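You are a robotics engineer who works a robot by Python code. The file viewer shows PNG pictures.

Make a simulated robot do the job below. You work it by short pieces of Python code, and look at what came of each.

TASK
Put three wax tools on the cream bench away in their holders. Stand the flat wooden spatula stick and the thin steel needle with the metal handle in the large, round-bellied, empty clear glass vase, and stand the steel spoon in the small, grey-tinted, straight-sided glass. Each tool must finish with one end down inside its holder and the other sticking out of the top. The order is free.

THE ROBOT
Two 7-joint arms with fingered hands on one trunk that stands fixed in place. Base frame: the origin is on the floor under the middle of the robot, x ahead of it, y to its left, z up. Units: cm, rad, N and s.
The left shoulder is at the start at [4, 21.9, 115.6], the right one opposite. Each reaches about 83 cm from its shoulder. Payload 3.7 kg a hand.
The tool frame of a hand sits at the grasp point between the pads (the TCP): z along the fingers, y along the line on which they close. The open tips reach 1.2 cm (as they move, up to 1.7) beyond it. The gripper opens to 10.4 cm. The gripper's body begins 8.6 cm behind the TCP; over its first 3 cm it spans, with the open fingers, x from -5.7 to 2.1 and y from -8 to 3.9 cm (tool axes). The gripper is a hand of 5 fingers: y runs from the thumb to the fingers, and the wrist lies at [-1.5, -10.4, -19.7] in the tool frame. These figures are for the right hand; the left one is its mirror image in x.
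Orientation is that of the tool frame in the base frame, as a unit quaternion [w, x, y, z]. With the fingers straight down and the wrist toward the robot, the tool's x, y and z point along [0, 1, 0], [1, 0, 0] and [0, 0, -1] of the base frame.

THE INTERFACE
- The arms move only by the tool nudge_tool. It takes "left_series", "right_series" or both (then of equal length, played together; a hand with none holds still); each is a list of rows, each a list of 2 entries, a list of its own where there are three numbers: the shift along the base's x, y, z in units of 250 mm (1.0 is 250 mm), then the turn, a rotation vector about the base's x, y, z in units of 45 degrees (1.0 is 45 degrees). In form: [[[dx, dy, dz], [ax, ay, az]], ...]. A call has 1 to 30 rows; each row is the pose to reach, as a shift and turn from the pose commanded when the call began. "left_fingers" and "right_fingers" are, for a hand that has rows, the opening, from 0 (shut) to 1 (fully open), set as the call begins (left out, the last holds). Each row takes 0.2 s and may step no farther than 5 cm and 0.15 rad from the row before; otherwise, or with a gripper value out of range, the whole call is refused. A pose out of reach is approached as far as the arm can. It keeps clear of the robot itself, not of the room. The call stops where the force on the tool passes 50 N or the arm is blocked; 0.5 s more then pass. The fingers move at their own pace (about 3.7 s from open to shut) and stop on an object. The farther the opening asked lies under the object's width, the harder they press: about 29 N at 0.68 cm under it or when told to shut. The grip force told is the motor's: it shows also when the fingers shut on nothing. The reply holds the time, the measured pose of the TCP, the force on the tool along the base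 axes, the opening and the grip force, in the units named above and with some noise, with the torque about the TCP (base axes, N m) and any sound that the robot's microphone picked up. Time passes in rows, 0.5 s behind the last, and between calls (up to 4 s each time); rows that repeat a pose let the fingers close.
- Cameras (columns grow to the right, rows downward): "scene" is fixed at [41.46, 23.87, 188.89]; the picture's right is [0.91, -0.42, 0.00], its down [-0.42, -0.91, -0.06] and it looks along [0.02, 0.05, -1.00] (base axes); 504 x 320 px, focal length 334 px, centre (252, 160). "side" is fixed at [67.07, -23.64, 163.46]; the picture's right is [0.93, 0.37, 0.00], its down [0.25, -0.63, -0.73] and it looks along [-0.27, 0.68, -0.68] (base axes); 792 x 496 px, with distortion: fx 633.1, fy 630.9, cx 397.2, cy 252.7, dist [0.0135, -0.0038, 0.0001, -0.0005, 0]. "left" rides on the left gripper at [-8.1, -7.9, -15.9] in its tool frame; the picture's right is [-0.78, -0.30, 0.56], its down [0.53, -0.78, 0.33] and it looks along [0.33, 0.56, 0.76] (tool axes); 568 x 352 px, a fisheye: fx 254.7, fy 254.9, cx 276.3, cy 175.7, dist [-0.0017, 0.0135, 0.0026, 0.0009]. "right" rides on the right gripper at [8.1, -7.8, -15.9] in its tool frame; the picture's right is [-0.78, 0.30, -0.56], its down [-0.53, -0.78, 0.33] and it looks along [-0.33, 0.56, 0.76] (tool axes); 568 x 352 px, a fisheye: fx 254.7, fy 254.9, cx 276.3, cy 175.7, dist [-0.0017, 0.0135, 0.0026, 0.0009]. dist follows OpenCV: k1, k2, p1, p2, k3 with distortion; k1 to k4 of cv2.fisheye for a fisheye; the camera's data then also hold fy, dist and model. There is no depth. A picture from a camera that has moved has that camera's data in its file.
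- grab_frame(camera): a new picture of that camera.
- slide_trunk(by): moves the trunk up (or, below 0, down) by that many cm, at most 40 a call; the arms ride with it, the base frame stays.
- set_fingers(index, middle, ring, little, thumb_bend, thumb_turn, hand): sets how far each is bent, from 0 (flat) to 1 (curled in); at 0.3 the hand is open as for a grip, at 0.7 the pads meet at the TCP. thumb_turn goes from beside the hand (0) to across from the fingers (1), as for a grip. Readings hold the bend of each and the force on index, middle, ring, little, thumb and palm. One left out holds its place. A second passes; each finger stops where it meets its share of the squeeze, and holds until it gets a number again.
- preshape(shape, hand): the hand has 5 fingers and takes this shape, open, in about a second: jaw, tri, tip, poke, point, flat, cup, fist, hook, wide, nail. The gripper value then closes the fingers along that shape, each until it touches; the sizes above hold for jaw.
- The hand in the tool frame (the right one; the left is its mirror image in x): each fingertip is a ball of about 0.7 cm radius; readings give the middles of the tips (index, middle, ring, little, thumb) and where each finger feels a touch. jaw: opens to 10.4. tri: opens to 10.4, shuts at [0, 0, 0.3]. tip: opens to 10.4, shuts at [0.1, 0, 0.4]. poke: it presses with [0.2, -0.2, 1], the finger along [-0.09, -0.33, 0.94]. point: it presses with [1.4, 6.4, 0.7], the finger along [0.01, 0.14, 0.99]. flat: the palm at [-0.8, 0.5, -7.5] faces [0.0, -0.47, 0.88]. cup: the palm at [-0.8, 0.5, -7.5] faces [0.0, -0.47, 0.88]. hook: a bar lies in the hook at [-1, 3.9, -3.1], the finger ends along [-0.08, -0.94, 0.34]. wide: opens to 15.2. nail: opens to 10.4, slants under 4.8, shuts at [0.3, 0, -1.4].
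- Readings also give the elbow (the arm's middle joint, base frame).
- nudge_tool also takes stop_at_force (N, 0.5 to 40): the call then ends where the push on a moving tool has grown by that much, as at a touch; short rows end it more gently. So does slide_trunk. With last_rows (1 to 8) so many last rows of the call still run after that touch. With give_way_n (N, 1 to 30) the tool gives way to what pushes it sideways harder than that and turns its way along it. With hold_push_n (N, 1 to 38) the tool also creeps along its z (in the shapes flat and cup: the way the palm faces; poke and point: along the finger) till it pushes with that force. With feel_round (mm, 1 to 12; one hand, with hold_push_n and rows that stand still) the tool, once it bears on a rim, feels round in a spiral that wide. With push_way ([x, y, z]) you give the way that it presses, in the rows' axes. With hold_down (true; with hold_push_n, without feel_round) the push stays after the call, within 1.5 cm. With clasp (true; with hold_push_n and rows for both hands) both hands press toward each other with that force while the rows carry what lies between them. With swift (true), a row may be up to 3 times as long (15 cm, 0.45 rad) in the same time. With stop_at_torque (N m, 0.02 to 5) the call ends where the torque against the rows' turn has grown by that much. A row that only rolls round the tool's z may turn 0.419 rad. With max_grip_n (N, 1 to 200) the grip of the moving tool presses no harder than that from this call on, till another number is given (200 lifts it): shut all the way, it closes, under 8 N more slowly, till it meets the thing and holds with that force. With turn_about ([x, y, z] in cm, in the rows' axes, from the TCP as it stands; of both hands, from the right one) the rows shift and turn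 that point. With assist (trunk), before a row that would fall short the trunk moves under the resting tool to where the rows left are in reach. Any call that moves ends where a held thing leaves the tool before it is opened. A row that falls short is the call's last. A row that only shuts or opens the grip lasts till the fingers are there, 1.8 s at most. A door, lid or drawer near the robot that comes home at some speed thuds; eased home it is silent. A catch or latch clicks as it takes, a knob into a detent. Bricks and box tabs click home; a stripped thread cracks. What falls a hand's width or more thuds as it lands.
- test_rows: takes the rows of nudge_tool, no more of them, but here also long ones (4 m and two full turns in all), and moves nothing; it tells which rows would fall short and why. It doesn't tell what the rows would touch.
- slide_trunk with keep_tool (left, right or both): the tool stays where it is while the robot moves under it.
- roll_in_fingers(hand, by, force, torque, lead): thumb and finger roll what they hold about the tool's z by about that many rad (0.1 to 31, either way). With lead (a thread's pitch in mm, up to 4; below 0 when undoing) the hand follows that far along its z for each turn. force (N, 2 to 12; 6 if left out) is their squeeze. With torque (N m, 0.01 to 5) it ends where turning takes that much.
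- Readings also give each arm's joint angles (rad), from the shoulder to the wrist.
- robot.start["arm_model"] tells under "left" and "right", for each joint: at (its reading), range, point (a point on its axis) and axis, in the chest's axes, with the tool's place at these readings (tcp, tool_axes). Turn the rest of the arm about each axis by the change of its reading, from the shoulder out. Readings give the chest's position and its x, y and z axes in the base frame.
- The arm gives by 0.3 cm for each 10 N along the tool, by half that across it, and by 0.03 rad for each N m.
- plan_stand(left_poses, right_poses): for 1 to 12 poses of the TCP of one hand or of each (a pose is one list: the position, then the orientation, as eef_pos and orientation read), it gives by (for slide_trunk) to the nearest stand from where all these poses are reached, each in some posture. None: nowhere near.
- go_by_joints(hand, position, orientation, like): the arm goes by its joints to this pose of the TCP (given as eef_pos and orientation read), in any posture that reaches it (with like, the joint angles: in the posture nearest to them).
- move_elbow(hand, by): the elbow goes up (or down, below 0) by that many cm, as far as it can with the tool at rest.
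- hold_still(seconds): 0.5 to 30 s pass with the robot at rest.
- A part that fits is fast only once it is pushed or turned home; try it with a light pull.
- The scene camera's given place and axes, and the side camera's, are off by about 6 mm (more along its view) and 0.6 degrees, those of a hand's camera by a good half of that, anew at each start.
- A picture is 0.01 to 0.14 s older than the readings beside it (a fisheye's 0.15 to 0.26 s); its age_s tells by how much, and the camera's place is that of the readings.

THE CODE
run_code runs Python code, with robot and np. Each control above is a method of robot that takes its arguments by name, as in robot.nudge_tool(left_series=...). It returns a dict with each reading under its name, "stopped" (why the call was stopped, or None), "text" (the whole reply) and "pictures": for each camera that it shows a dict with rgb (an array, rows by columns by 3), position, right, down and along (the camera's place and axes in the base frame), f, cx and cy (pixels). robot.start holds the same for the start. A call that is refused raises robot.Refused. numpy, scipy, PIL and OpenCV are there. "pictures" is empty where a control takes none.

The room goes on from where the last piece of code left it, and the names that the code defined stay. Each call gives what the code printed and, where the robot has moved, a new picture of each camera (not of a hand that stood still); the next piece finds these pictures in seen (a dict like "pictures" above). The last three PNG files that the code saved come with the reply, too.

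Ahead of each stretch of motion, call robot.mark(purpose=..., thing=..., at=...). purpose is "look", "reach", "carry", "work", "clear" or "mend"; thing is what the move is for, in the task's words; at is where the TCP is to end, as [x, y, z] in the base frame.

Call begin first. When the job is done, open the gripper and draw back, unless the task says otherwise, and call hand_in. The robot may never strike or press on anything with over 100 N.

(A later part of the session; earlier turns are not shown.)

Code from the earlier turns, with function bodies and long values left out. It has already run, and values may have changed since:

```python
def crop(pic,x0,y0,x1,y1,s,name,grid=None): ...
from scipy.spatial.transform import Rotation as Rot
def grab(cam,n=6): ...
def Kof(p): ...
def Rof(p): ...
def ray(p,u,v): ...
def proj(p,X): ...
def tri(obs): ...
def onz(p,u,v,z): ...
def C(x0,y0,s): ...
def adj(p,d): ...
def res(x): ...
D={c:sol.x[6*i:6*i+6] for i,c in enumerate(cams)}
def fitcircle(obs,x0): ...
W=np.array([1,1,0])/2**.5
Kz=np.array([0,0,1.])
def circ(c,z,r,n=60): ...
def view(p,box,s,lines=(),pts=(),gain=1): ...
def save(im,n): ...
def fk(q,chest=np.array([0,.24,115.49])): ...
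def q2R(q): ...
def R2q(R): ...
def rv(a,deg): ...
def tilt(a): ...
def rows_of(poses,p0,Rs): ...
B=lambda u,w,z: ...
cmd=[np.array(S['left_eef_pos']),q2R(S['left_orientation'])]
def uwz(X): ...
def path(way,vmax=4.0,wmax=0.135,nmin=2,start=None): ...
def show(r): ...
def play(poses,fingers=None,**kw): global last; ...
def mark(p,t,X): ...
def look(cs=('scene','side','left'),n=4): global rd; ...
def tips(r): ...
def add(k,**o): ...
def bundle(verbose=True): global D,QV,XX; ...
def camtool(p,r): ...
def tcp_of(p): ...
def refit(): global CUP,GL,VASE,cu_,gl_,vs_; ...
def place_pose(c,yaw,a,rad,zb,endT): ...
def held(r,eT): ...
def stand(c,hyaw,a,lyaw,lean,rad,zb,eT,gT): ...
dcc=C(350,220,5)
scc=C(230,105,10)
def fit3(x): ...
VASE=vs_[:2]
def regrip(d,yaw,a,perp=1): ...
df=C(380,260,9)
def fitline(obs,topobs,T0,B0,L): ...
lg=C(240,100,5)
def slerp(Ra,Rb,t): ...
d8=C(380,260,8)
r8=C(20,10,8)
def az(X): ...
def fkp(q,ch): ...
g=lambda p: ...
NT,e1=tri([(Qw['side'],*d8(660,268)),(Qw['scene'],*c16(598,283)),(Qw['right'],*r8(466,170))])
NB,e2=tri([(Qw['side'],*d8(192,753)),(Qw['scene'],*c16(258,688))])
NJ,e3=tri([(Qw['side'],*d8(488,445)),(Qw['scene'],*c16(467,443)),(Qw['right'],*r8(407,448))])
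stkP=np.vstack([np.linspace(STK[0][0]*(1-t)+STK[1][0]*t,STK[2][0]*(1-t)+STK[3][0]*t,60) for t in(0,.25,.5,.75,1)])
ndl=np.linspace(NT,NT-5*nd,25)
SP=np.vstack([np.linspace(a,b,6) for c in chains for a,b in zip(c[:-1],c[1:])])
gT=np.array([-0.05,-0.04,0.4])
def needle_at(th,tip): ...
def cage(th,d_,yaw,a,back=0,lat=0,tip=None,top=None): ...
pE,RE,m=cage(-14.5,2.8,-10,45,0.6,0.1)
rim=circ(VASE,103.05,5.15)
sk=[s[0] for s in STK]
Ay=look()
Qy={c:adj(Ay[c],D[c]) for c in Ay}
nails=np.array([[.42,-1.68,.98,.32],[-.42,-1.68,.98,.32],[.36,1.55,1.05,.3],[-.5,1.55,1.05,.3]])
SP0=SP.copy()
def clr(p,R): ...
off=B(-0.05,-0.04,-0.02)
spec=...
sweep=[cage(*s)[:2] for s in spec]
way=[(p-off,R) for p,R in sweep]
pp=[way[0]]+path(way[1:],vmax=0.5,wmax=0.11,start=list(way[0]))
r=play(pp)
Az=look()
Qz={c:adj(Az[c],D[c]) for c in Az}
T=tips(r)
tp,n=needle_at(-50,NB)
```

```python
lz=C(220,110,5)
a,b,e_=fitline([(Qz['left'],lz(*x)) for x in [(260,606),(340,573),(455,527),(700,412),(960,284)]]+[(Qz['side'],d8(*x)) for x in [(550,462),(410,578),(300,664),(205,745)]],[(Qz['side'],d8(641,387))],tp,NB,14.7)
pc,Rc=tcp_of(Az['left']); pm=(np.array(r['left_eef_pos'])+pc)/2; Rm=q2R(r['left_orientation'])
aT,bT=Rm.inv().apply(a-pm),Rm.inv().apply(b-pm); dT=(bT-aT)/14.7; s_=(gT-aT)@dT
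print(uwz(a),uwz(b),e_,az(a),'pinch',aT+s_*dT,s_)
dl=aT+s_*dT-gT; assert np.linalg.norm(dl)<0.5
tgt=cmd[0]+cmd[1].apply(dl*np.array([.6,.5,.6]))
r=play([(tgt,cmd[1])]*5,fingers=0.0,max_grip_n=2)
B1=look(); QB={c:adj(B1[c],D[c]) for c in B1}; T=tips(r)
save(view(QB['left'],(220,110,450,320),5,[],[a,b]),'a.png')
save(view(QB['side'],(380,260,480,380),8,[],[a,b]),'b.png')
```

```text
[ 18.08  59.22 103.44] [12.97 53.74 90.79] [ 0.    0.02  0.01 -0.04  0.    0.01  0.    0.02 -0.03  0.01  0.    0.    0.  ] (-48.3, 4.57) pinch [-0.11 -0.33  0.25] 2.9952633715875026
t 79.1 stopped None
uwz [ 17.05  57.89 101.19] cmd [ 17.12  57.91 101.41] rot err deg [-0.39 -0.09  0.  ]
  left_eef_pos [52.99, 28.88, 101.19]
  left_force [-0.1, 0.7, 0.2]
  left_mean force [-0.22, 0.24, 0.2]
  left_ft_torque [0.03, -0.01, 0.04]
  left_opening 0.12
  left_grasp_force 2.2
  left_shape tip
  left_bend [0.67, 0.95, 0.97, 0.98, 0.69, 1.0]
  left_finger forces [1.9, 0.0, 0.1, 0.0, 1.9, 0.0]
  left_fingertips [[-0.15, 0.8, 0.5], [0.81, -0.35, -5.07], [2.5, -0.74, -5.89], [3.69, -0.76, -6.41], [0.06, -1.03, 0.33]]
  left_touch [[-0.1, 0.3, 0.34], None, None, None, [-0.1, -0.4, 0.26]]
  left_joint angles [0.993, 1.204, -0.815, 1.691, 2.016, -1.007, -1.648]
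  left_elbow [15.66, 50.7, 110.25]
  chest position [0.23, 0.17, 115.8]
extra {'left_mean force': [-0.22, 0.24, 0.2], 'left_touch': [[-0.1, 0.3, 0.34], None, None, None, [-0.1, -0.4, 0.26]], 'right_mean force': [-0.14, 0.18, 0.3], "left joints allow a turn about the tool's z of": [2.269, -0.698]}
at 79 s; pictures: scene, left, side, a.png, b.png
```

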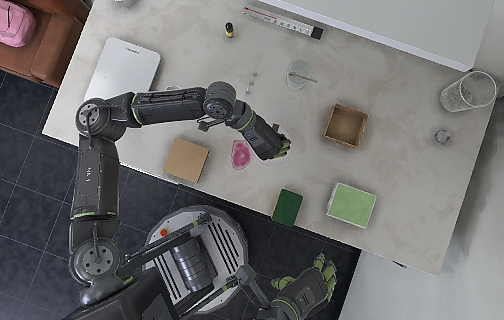

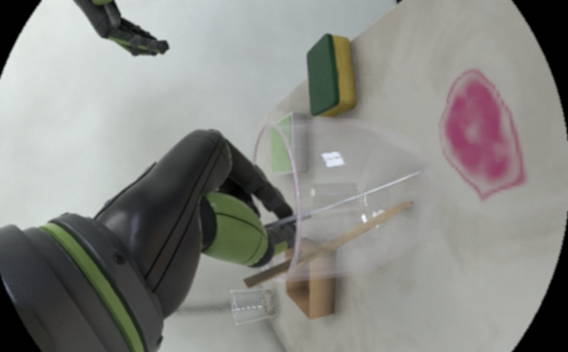

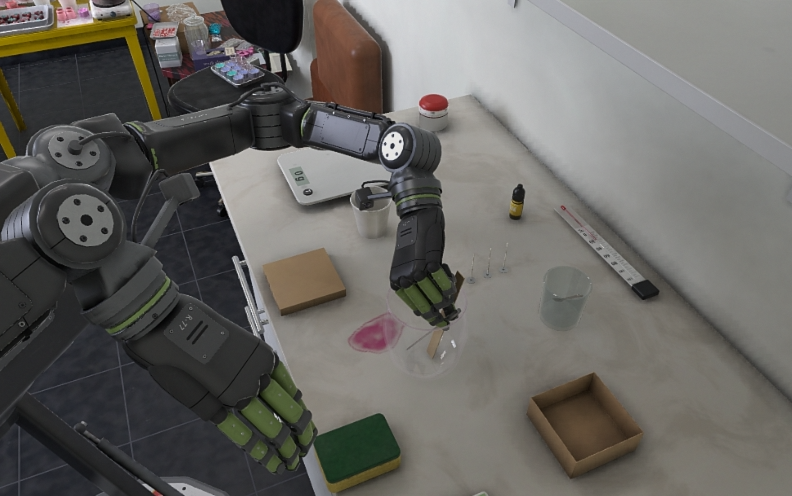

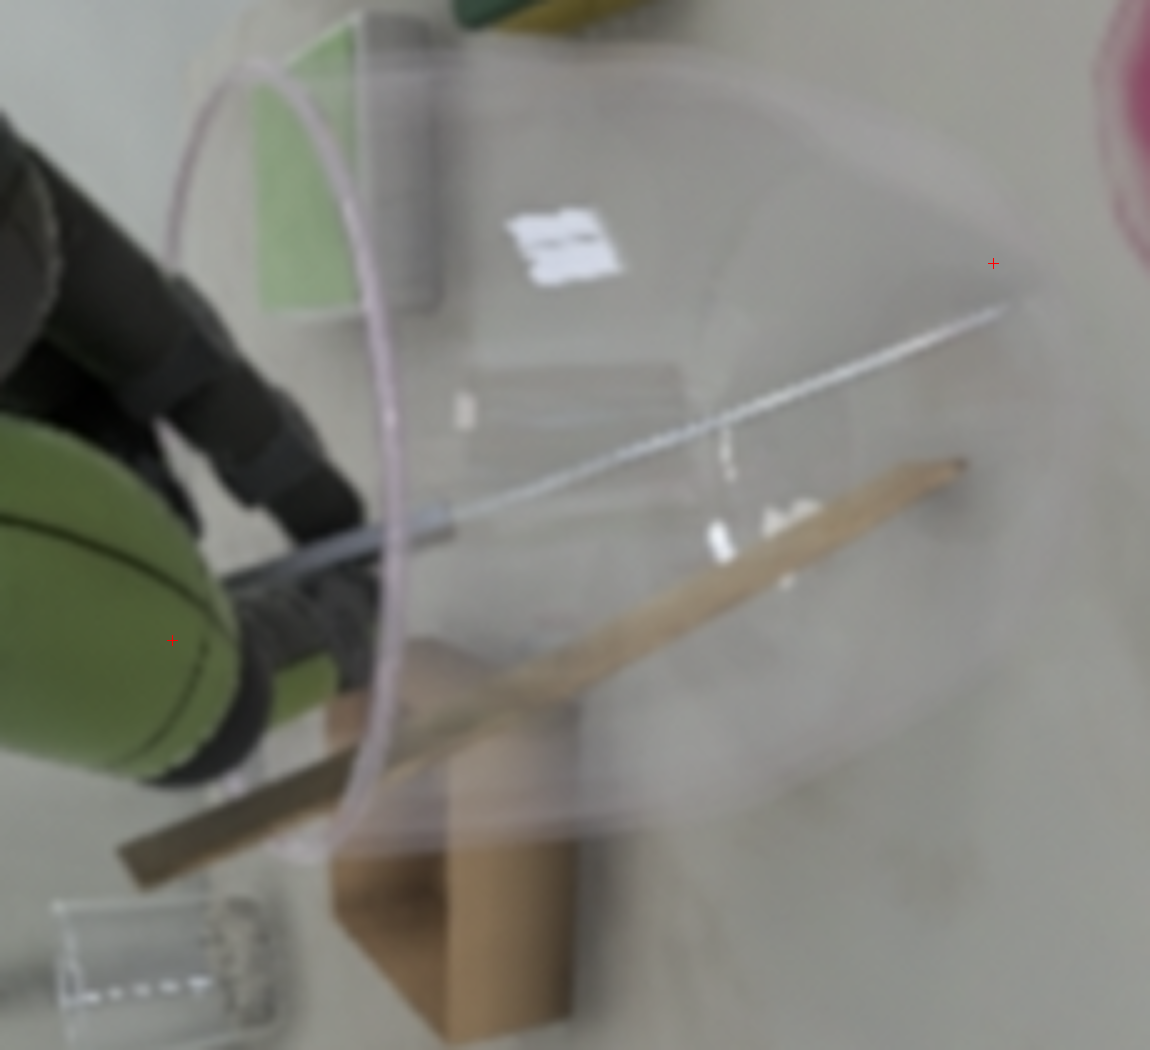

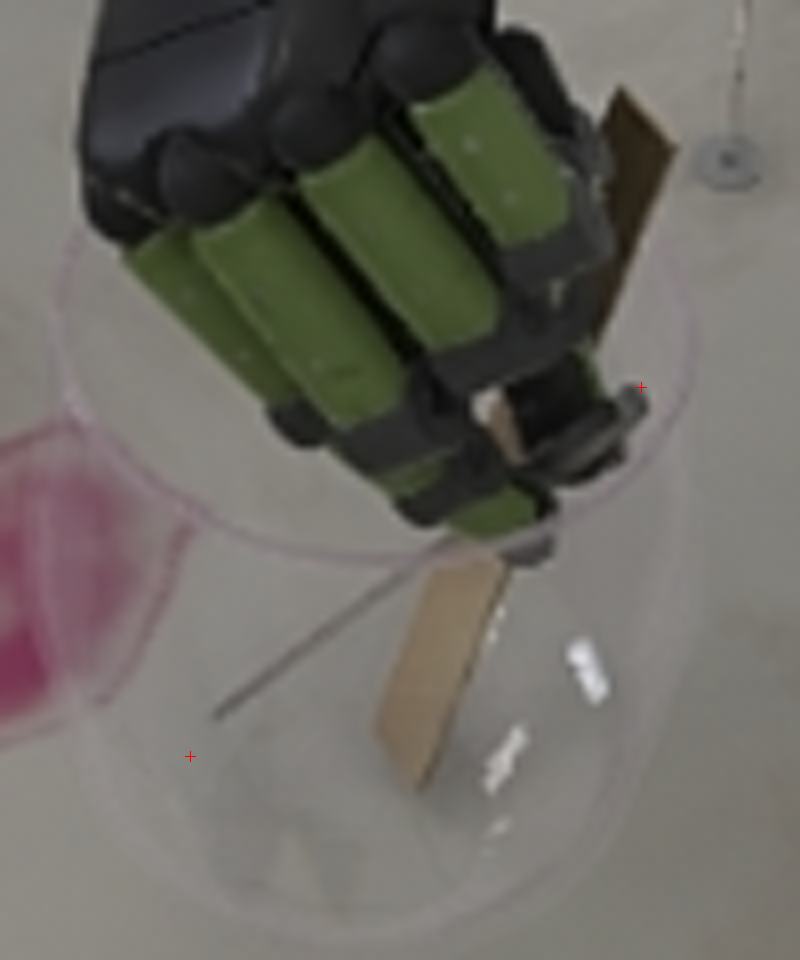

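```python
X,e_=tri([(QB['left'],*lz(1012,307)),(QB['side'],*d8(212,720))]); print(uwz(X),e_)
def pose_est(r,pic): return (np.array(r['left_eef_pos'])+tcp_of(pic)[0])/2,q2R(r['left_orientation'])
pm,Rm=pose_est(r,B1['left']); gN=np.array([-0.1,-0.07,0.28]); eT=Rm.inv().apply(X-pm); print(eT,np.linalg.norm(eT-gN))
off=B(-0.03,-0.03,-0.18)
m1=stand(VASE,-60,47,-63,24,0,91.3,eT,gN); m1=(m1[0]+B(-1.2,-1.3,0),m1[1])
m2=stand(VASE,-66,56,-58,14,0,91.6,eT,gN); m2=(m2[0]+B(0.7,-0.4,0),m2[1])
f1=stand(VASE,-73,64,-71,6.5,2.1,91.4,eT,gN)
pp=path([(p-off,R) for p,R in (m1,m2,f1)],vmax=0.7,wmax=0.09)
for a,b in pp: print(uwz(a+off),uwz(a+off+b.apply(eT)),clr(a+off,b)[:3])
assert min(clr(a+off,b)[:3].min() for a,b in pp)>0.0
mark('mend','thin steel needle with the metal handle',f1[0])
r=play(pp)
B2=look(); QB=({c:adj(B2[c],D[c]) for c in B2}); E=held(r,eT); print(uwz(E))
save(view(QB['left'],(240,100,480,320),5,[],[E]),'a.png')
save(view(QB['side'],(380,260,480,380),9,[],[E]),'b.png')
RB=dict(QV['right'],rgb=look(('right',),6)['right']['rgb']); save(view(RB,(20,10,120,140),8,[],[E]),'c.png')
```

```text
[12.48 54.43 90.91] [0.04, 0.04]
[-11.11  -0.98   3.96] 11.640484011591383
[ 17.17  57.71 101.34] [12.51 54.45 90.97] [0.48 0.3  0.58]
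[ 17.34  57.38 101.58] [12.77 54.46 91.06] [0.6  0.21 0.96]
[ 17.56  56.96 102.01] [13.28 54.66 91.23] [0.66 0.03 1.48]
[ 17.59  56.95 102.53] [13.88 55.21 91.43] [0.56 0.01 1.58]
[ 17.59  57.08 102.96] [14.71 55.5  91.59] [0.41 0.02 1.47]
[ 17.61  57.16 103.14] [15.49 55.87 91.57] [0.26 0.03 1.32]
[ 17.66  57.19 103.17] [16.12 56.36 91.47] [0.12 0.06 1.09]
[ 17.69  57.19 103.18] [16.48 56.69 91.42] [0.04 0.08 0.91]
[ 17.71  57.18 103.18] [16.65 56.86 91.4 ] [0.   0.08 0.83]
t 81.4 stopped None
uwz [ 17.66  57.32 103.3 ] cmd [ 17.74  57.21 103.36] rot err deg [-0.45 -0.17 -0.23]
  left_eef_pos [53.02, 28.04, 103.3]
  left_force [0.6, -0.5, 0.6]
  left_ft_torque [0.04, -0.02, 0.05]
  left_opening 0.08
  left_grasp_force 2.4
  left_shape tip
  left_bend [0.67, 0.95, 0.97, 0.98, 0.69, 1.0]
  left_finger forces [1.9, 0.1, 0.0, 0.1, 1.8, 0.0]
  left_fingertips [[-0.15, 0.8, 0.5], [0.79, -0.38, -5.09], [2.54, -0.52, -5.84], [3.69, -0.76, -6.41], [0.06, -1.03, 0.33]]
  left_touch [[-0.11, 0.2, 0.34], None, None, None, [-0.09, -0.42, 0.26]]
  left_joint angles [0.768, 1.187, -0.628, 1.59, 2.423, -1.049, -2.417]
  left_elbow [14.15, 50.89, 107.74]
  chest position [0.38, 0.24, 115.73]
extra {'left_touch': [[-0.11, 0.2, 0.34], None, None, None, [-0.09, -0.42, 0.26]], "left joints allow a turn about the tool's z of": [1.92, -2.443]}
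[16.69 56.97 91.51]
at 81 s; pictures: scene, left, side, a.png, b.png, c.png
```

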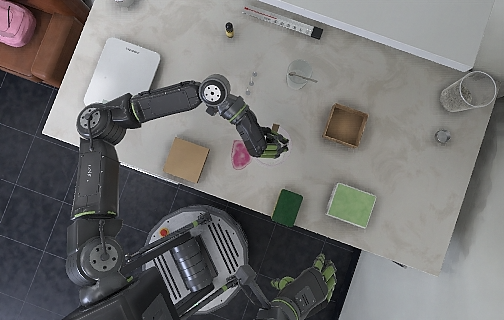

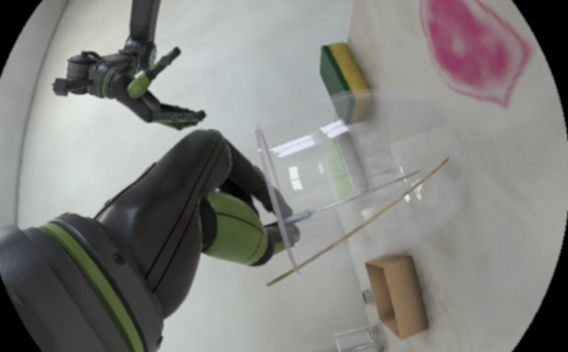

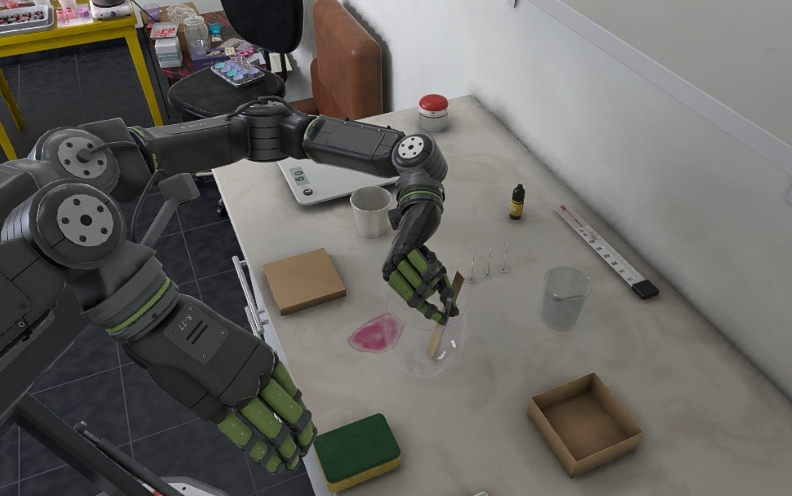

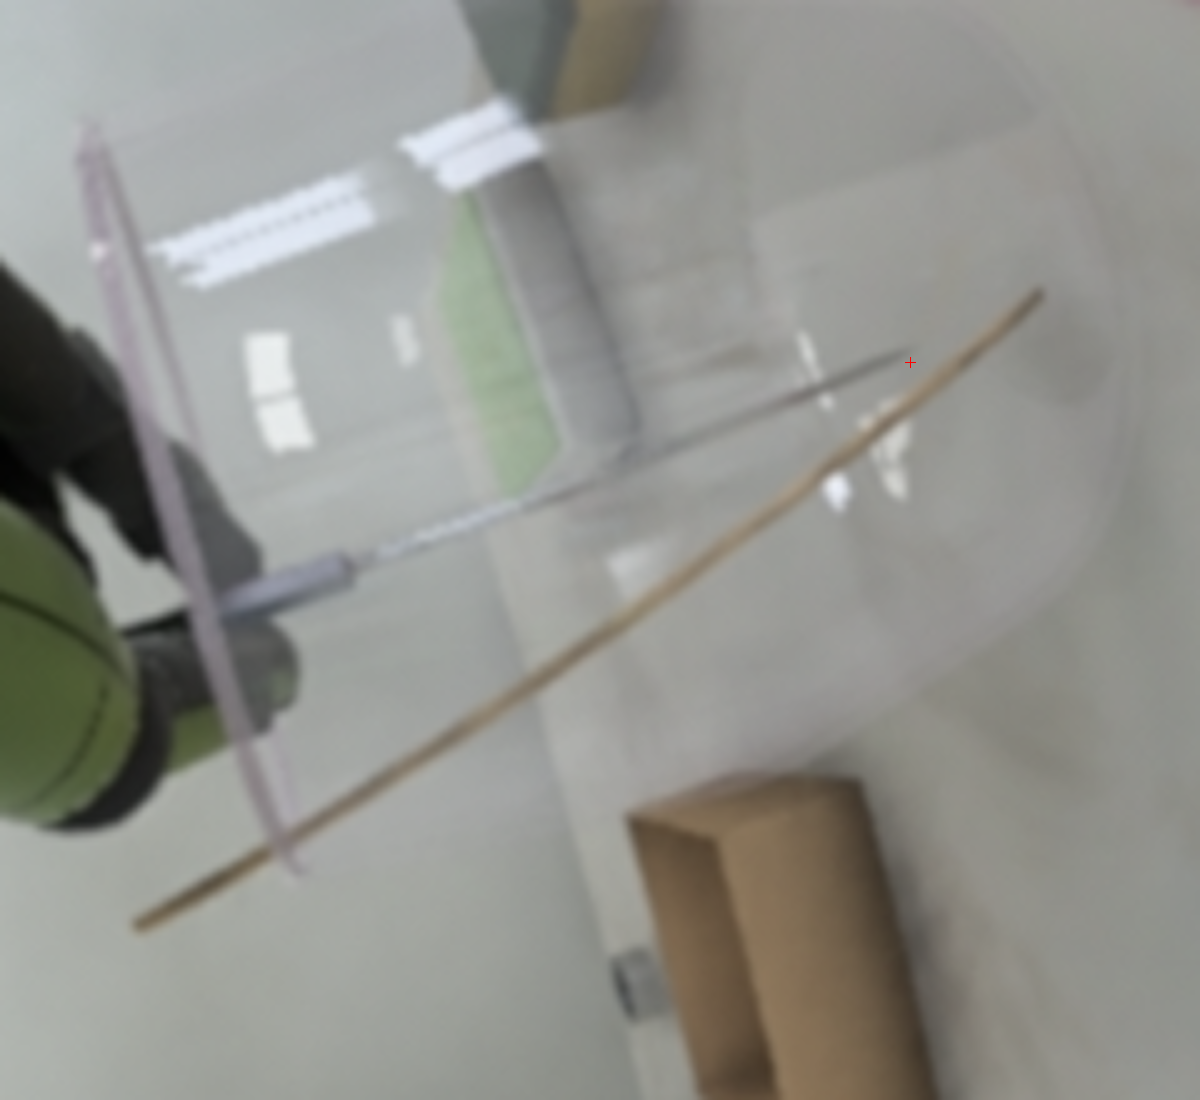

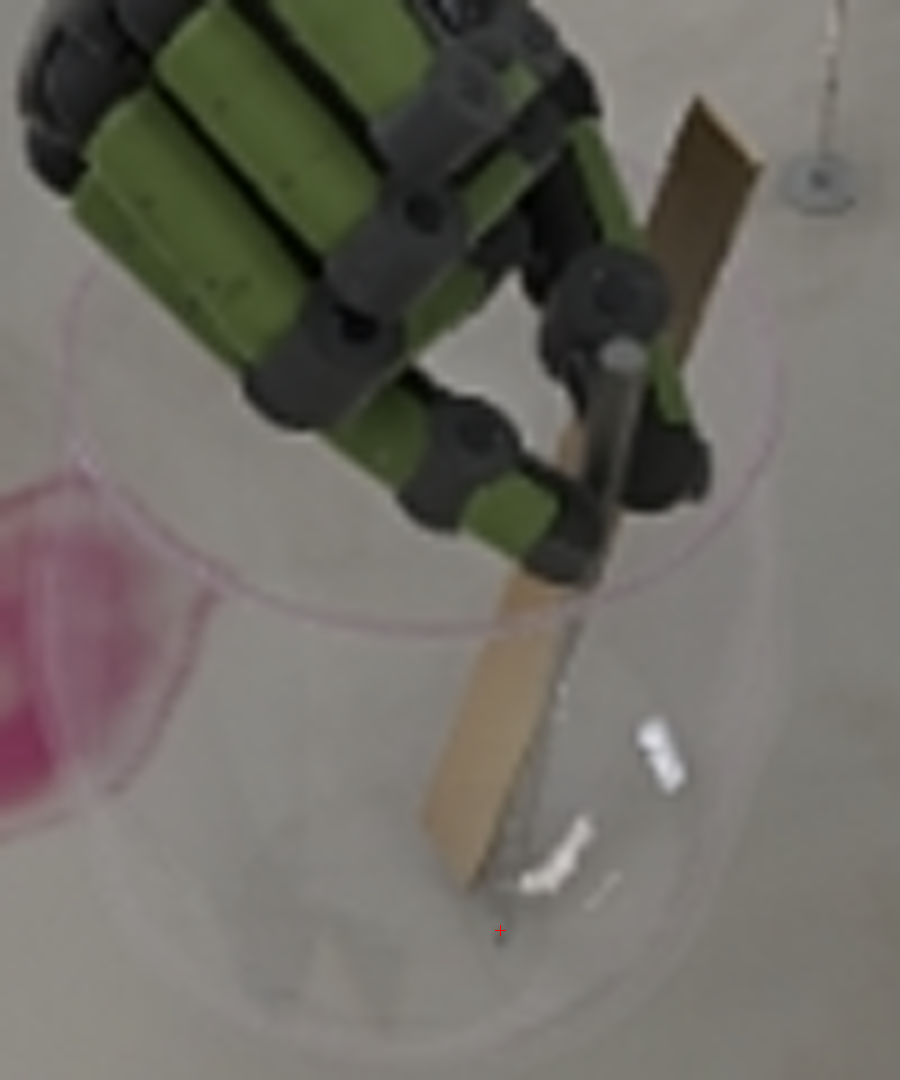

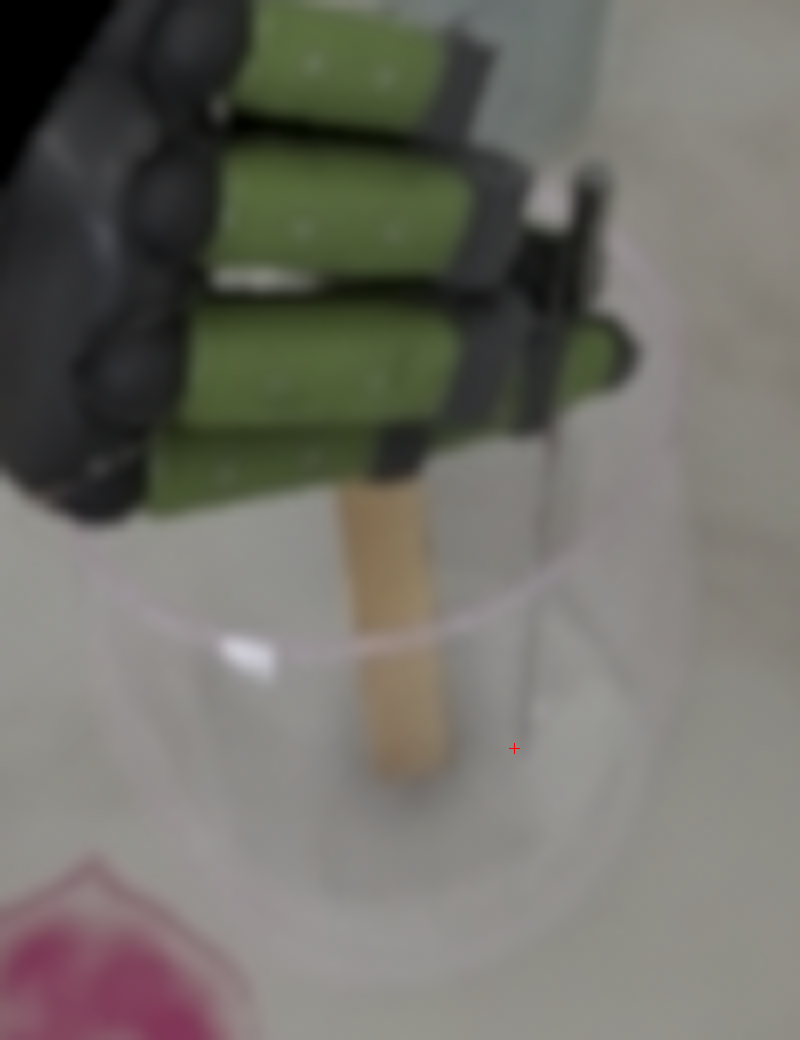

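```python
Xv,e_=tri([(QV['side'],*dcc(518,488)),(QV['scene'],*scc(603,402))]); print('old rest',az(Xv),uwz(Xv))
Xb,e_=tri([(QB['left'],*lg(911,350)),(QB['side'],*df(499,948)),(RB,*r8(519,752))]); print('tip',uwz(Xb),e_,az(Xb))
a,b,e_=fitline([(QB['left'],lg(*x)) for x in [(250,600),(350,567),(500,509),(700,433),(890,358)]]+[(QB['side'],df(*x)) for x in [(600,470),(566,660),(540,780),(505,925)]]+[(RB,r8(*x)) for x in [(546,480),(528,670)]],[(QB['side'],df(623,355)),(RB,r8(594,172))],Xb+14.6*Kz,Xb,14.7)
print(uwz(a),uwz(b),e_)
def info(a,b):
    d=(a-b)/np.linalg.norm(a-b); dd=uwz(d); Pr=b+d*(103-b[2])/d[2]
    print('tip',az(b),round(b[2],2),'at rim',az(Pr),'lean',round(np.degrees(np.arccos(d[2])),1),'toward',round(np.degrees(np.arctan2(-dd[0],dd[1])),1),'top z',round(a[2],2))
info(a,b); info(a,Xb)
pm,Rm=pose_est(r,B2['left']); print(uwz(pm),uwz(pm+Rm.apply(gN)))
```

```text
old rest (-70.0, 4.7) [ 19.09  57.79 103.38]
tip [16.83 56.85 91.37] [0.08, 0.05, 0.09] (-72.7, 2.26)
[ 18.24  57.44 106.14] [16.94 56.8  91.51] [ 0.    0.04  0.01  0.07  0.06  0.04  0.02  0.1   0.1   0.04 -0.07 -0.06 -0.06 -0.01  0.01  0.05 -0.02  0.02]
tip (-74.7, 2.35) 91.51 at rim (-71.2, 3.48) lean 5.7 toward -63.9 top z 106.14
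tip (-72.7, 2.26) 91.37 at rim (-70.9, 3.47) lean 5.9 toward -67.4 top z 106.14
[ 17.7   57.25 103.27] [ 17.89  57.36 103.06]
at 81 s; pictures: none, as the robot has not moved
```

```python
bb=(b+Xb)/2
eT=cmd[1].inv().apply(bb-cmd[0]); tT=cmd[1].inv().apply(a-cmd[0])
def pose_for(tip,rimpt,eT,tT,R):
    n=R.apply(tT-eT); n/=np.linalg.norm(n); m=(rimpt-tip)/np.linalg.norm(rimpt-tip)
    R2=Rot.from_rotvec(np.cross(n,m))*R; return tip-R2.apply(eT),R2
pol=lambda th,rad,z:np.r_[VASE,z]+rad*rv(Kz,th).apply(W)
f3=pose_for(pol(-66,2.1,90.68),pol(-70,3.52,103),eT,tT,cmd[1]); print(uwz(f3[0]-cmd[0]),np.degrees((f3[1]*cmd[1].inv()).magnitude()))
mark('mend','thin steel needle with the metal handle',f3[0])
r=play([(f3[0]+h*Kz,f3[1]) for h in (0.5,0.28,0.1,0,0)],fingers=0.0,max_grip_n=1)
B3=look(('left','side','right'),6); QB=({c:adj(B3[c],D[c]) for c in B3}); E=cmd[0]+cmd[1].apply(eT); Tp=cmd[0]+cmd[1].apply(tT)
RB=dict(QV['right'],rgb=B3['right']['rgb'])
save(view(QB['left'],(240,100,480,320),5),'a.png')
save(view(QB['side'],(380,260,480,380),9,gain=2),'b.png')
save(view(RB,(20,10,120,140),8,gain=2),'c.png')
```

```text
[-0.06  0.05 -0.77] 1.3767883317554959
t 83.1 stopped None
uwz [ 17.66  57.27 102.38] cmd [ 17.68  57.26 102.59] rot err deg [-0.36 -0.21 -0.11]
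  left_eef_pos [52.98, 28.01, 102.38]
  left_force [-0.3, 0.4, 1.3]
  left_ft_torque [0.04, 0.02, -0.02]
  left_opening 0.18
  left_grasp_force 0.7
  left_shape tip
  left_bend [0.68, 0.95, 0.97, 0.98, 0.69, 1.0]
  left_finger forces [1.4, 0.0, 0.0, 0.0, 1.4, 0.0]
  left_fingertips [[-0.12, 0.79, 0.43], [0.8, -0.35, -5.04], [2.53, -0.54, -5.8], [3.67, -0.65, -6.39], [0.06, -1.03, 0.33]]
  left_touch [[-0.1, 0.16, 0.34], None, None, None, [0.02, -0.38, 0.27]]
  left_joint angles [0.764, 1.187, -0.635, 1.588, 2.4, -1.052, -2.419]
  left_elbow [14.15, 50.89, 107.74]
  chest position [0.37, 0.23, 115.73]
extra {'left_touch': [[-0.1, 0.16, 0.34], None, None, None, [0.02, -0.38, 0.27]], "left joints allow a turn about the tool's z of": [1.92, -2.443]}
at 83 s; pictures: scene, left, side, a.png, b.png, c.png
```

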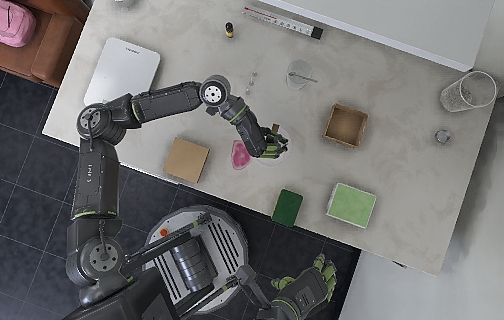

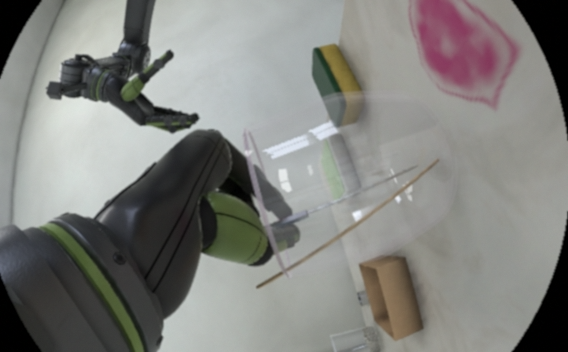

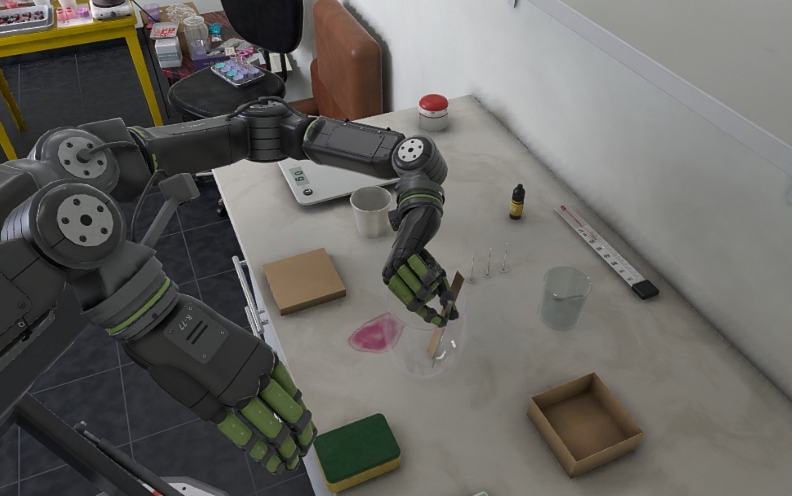

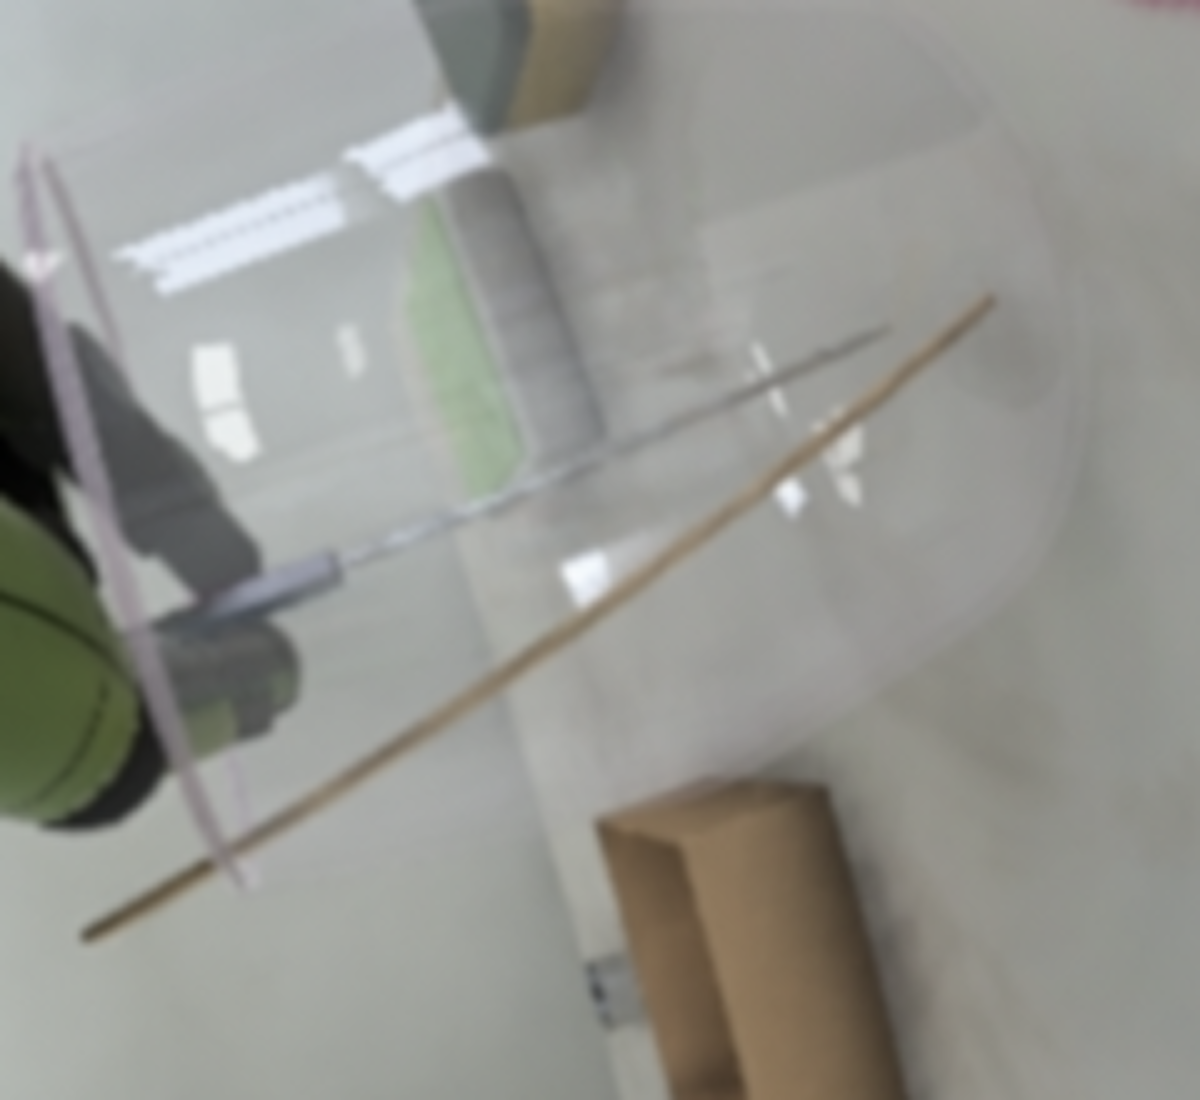

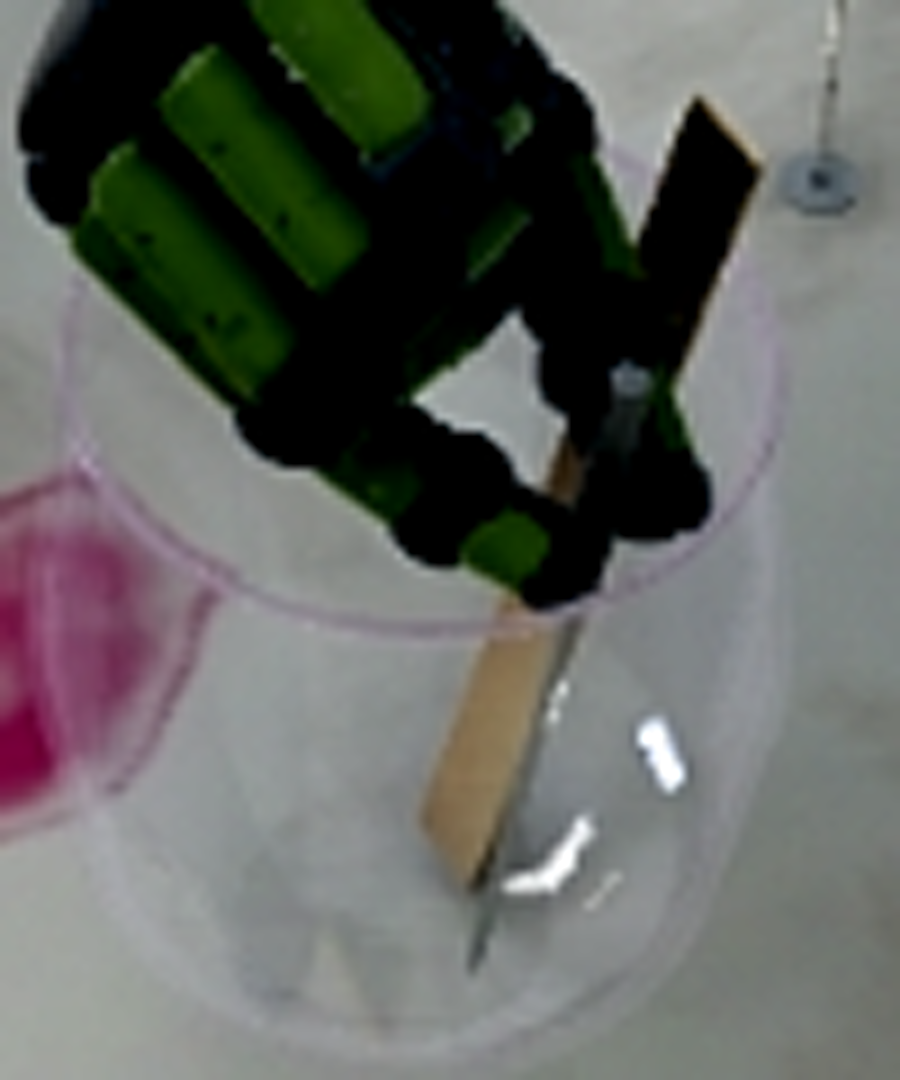

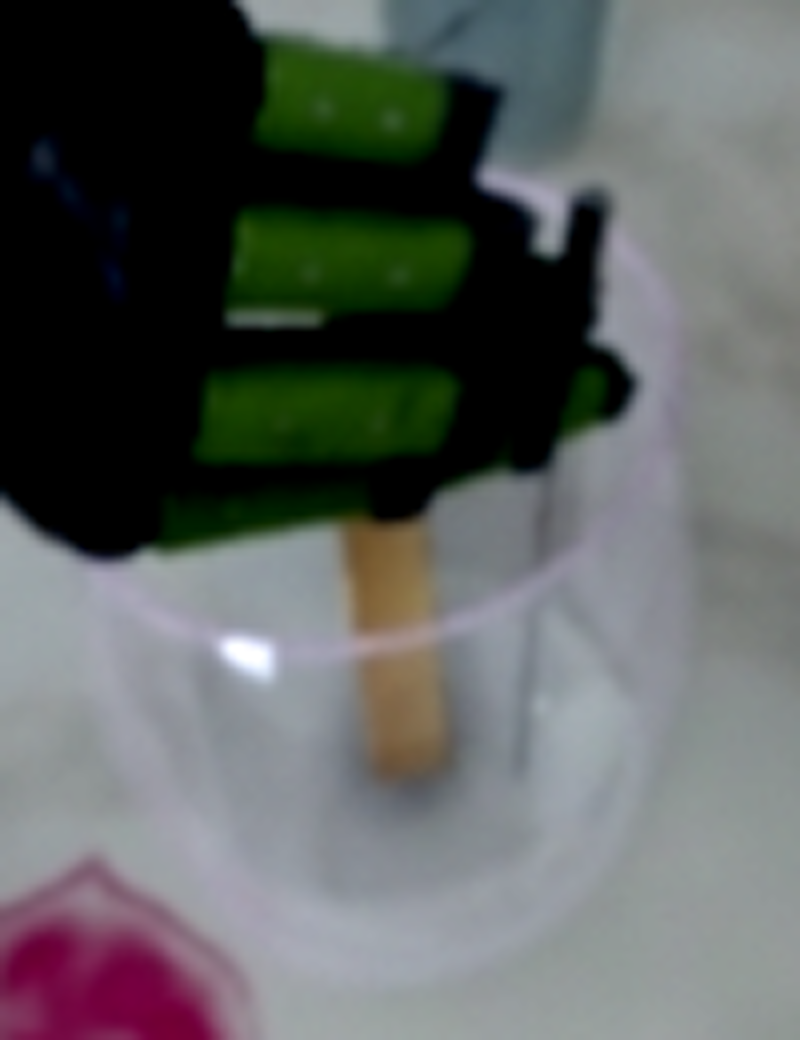

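```python
import inspect
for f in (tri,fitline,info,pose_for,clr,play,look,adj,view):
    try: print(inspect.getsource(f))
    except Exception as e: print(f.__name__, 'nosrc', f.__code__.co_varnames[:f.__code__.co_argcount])
print(type(QB), QB.keys(), type(RB))
L_=QB['left']; S_=QB['side']; R_=RB
print(tri([(L_,*lg(888,327)),(S_,*df(470,975)),(R_,*r8(518,778))]))
print(tri([(S_,*df(628,378)),(R_,*r8(591,198))]))
```

```text
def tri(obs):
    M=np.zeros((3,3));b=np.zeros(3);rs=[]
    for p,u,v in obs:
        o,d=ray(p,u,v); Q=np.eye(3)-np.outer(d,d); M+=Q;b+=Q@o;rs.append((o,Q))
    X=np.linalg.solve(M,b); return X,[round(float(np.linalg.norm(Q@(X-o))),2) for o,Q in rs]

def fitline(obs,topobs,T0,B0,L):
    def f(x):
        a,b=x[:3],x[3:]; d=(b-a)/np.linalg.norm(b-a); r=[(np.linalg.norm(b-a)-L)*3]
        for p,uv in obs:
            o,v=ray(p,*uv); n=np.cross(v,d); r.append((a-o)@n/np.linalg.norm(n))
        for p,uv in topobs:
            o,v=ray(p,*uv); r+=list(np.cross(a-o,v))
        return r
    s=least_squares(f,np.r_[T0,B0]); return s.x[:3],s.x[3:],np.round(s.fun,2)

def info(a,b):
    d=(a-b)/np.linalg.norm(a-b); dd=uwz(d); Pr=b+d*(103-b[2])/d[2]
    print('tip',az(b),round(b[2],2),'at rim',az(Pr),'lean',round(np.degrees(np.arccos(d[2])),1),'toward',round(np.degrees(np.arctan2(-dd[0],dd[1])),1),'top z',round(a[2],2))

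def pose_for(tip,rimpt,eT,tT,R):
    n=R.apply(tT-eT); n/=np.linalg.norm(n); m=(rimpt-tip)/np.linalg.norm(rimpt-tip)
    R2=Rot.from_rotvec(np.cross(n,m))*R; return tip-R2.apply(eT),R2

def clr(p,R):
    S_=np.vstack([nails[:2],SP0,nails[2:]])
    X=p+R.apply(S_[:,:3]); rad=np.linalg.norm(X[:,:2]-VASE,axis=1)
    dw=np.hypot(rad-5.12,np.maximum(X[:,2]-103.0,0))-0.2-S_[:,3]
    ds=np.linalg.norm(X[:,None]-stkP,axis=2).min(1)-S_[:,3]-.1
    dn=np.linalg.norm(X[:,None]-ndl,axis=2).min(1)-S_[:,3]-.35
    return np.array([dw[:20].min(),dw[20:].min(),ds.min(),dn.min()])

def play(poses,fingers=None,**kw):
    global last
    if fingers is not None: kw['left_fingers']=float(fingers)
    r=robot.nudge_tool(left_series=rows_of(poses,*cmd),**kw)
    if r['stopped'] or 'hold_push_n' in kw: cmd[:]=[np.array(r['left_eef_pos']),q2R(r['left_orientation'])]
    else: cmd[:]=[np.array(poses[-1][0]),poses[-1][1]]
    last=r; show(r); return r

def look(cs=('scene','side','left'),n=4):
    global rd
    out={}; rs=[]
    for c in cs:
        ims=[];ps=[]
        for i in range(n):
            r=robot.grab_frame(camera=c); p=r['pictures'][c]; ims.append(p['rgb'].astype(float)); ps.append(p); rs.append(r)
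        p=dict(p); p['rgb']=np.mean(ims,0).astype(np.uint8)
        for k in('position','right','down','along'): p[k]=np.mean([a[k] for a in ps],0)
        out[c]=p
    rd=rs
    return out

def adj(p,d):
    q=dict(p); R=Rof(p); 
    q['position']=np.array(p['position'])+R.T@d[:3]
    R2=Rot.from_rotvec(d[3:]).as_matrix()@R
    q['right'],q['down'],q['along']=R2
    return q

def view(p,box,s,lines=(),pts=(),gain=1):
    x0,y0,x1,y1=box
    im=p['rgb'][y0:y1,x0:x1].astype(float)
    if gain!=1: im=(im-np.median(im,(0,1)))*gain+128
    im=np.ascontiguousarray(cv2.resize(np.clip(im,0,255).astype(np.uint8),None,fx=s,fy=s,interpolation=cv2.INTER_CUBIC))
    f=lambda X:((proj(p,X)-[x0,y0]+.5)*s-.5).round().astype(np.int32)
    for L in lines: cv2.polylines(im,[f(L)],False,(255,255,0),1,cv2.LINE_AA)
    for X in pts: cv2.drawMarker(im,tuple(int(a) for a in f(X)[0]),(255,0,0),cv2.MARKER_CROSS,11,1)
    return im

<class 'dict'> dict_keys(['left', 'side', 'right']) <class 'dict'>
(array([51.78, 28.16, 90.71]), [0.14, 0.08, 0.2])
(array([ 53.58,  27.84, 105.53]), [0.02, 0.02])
at 83 s; pictures: none, as the robot has not moved
```

```python
tipX=tri([(L_,*lg(888,327)),(S_,*df(470,975)),(R_,*r8(518,778))])[0]
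topX=tri([(S_,*df(628,378)),(R_,*r8(591,198))])[0]
info(topX,tipX)
print(tri([(S_,*df(470,975)),(R_,*r8(518,778))]), tri([(L_,*lg(888,327)),(R_,*r8(518,778))]), tri([(L_,*lg(888,327)),(S_,*df(470,975))]))
obs=[(L_,lg(*p)) for p in [(250,600),(338,566),(500,500),(700,412),(870,335)]]+[(S_,df(*p)) for p in [(570,630),(505,850),(475,960)]]+[(R_,r8(*p)) for p in [(545,490),(525,720)]]
a,b,res=fitline(obs,[(S_,df(628,378)),(R_,r8(591,198))],topX,tipX,14.7)
print(a,b,res); info(a,b)
line=np.linspace(a,b,20)
ims=[view(L_,(240,100,460,240),5,[line]),view(S_,(380,260,480,380),8,[line]),view(R_,(20,10,130,130),8,[line])]
for i,im in enumerate(ims): save(im,f'v{i}.png')
print(cmd[0],uwz(cmd[0]))
```

```text
tip (-80.5, 2.07) 90.71 at rim (-69.8, 3.5) lean 7.0 toward -55.2 top z 105.53
(array([51.82, 28.06, 90.93]), [0.12, 0.12]) (array([51.79, 28.2 , 90.74]), [0.17, 0.17]) (array([51.71, 28.12, 90.62]), [0.03, 0.03])
[ 53.59  27.85 105.51] [51.8  28.02 90.92] [ 0.    0.03  0.02  0.    0.02  0.01  0.1   0.01  0.   -0.05 -0.01 -0.02  0.01  0.02  0.02 -0.01  0.01]
tip (-83.2, 2.17) 90.92 at rim (-69.9, 3.51) lean 7.0 toward -50.4 top z 105.51
[ 52.99  27.99 102.59] [ 17.68  57.26 102.59]
at 83 s; pictures: v0.png, v1.png, v2.png
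```

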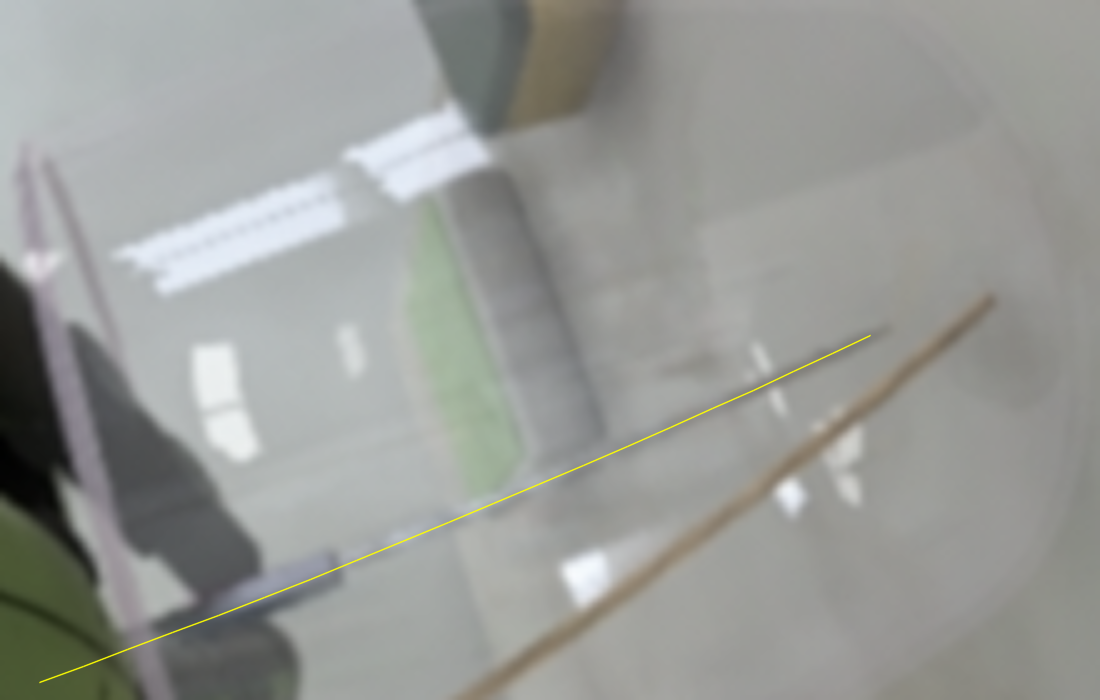

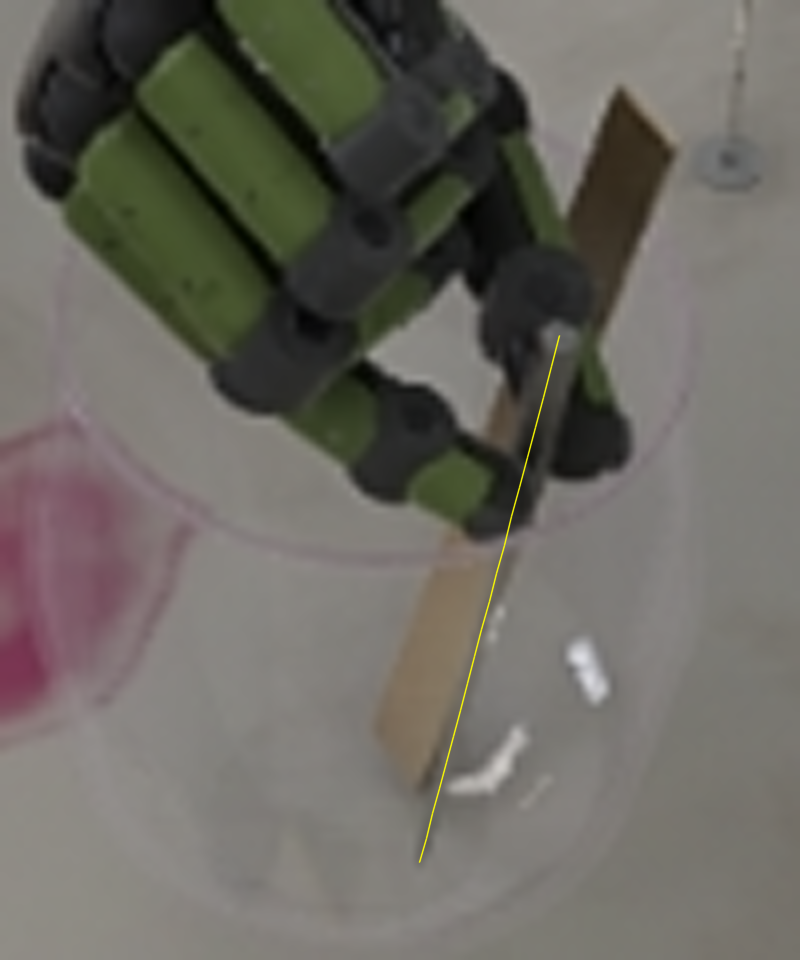

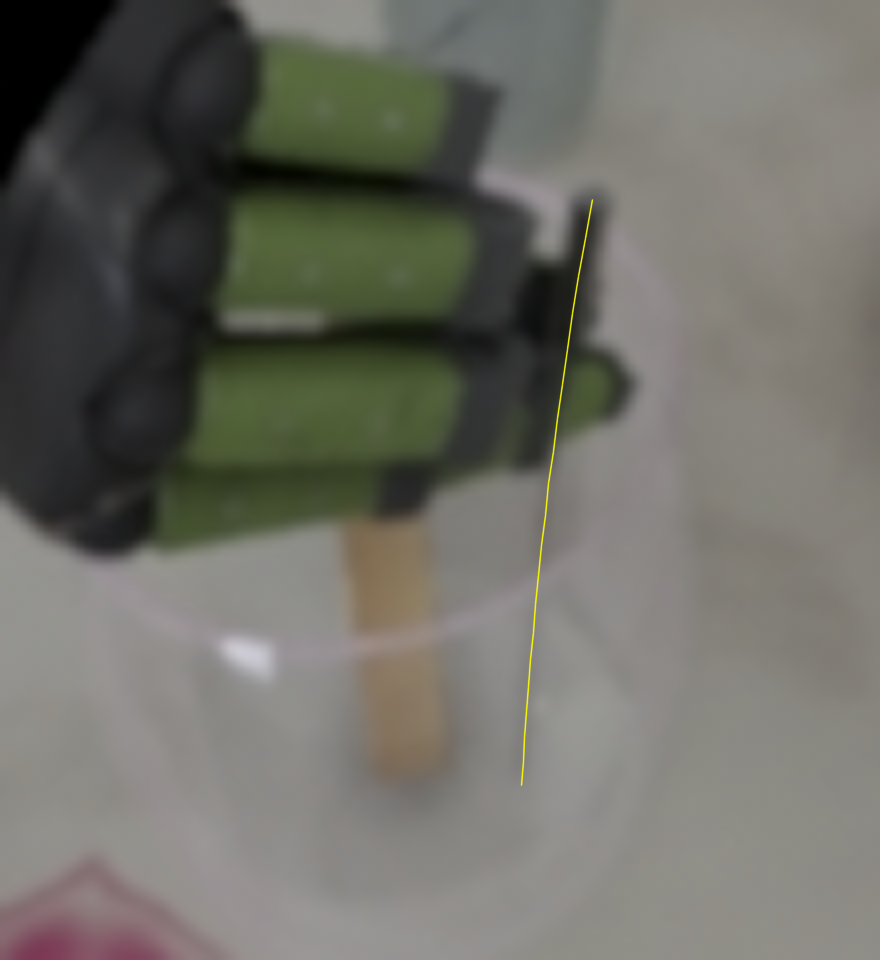

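```python
rs_=[robot.grab_frame(camera='left') for i in range(12)]
print([k for k in rs_[0].keys()])
print(rs_[-1]['text'][:900])
P=pol(-70.2,3.45,102.5)+np.array([0,0,0.2]); cur=pol(-81.5,2.1,90.9); tg=pol(-69,2.1,90.9)
n=(cur-P)/np.linalg.norm(cur-P); m=(tg-P)/np.linalg.norm(tg-P); dR=Rot.from_rotvec(np.cross(n,m))
p2=P+dR.apply(cmd[0]-P); R2=dR*cmd[1]
print(np.degrees(dR.magnitude()),uwz(p2),clr(cmd[0]-[0,0,.2],cmd[1]),clr(p2-[0,0,.2],R2))
```

```text
['stopped', 'text', 'taken', 'pictures']
taken
2.2035415685673785 [ 17.68  57.26 102.59] [-0.03  0.09  0.56 -0.1 ] [-0.04  0.09  0.63 -0.06]
at 83 s; pictures: none, as the robot has not moved
```

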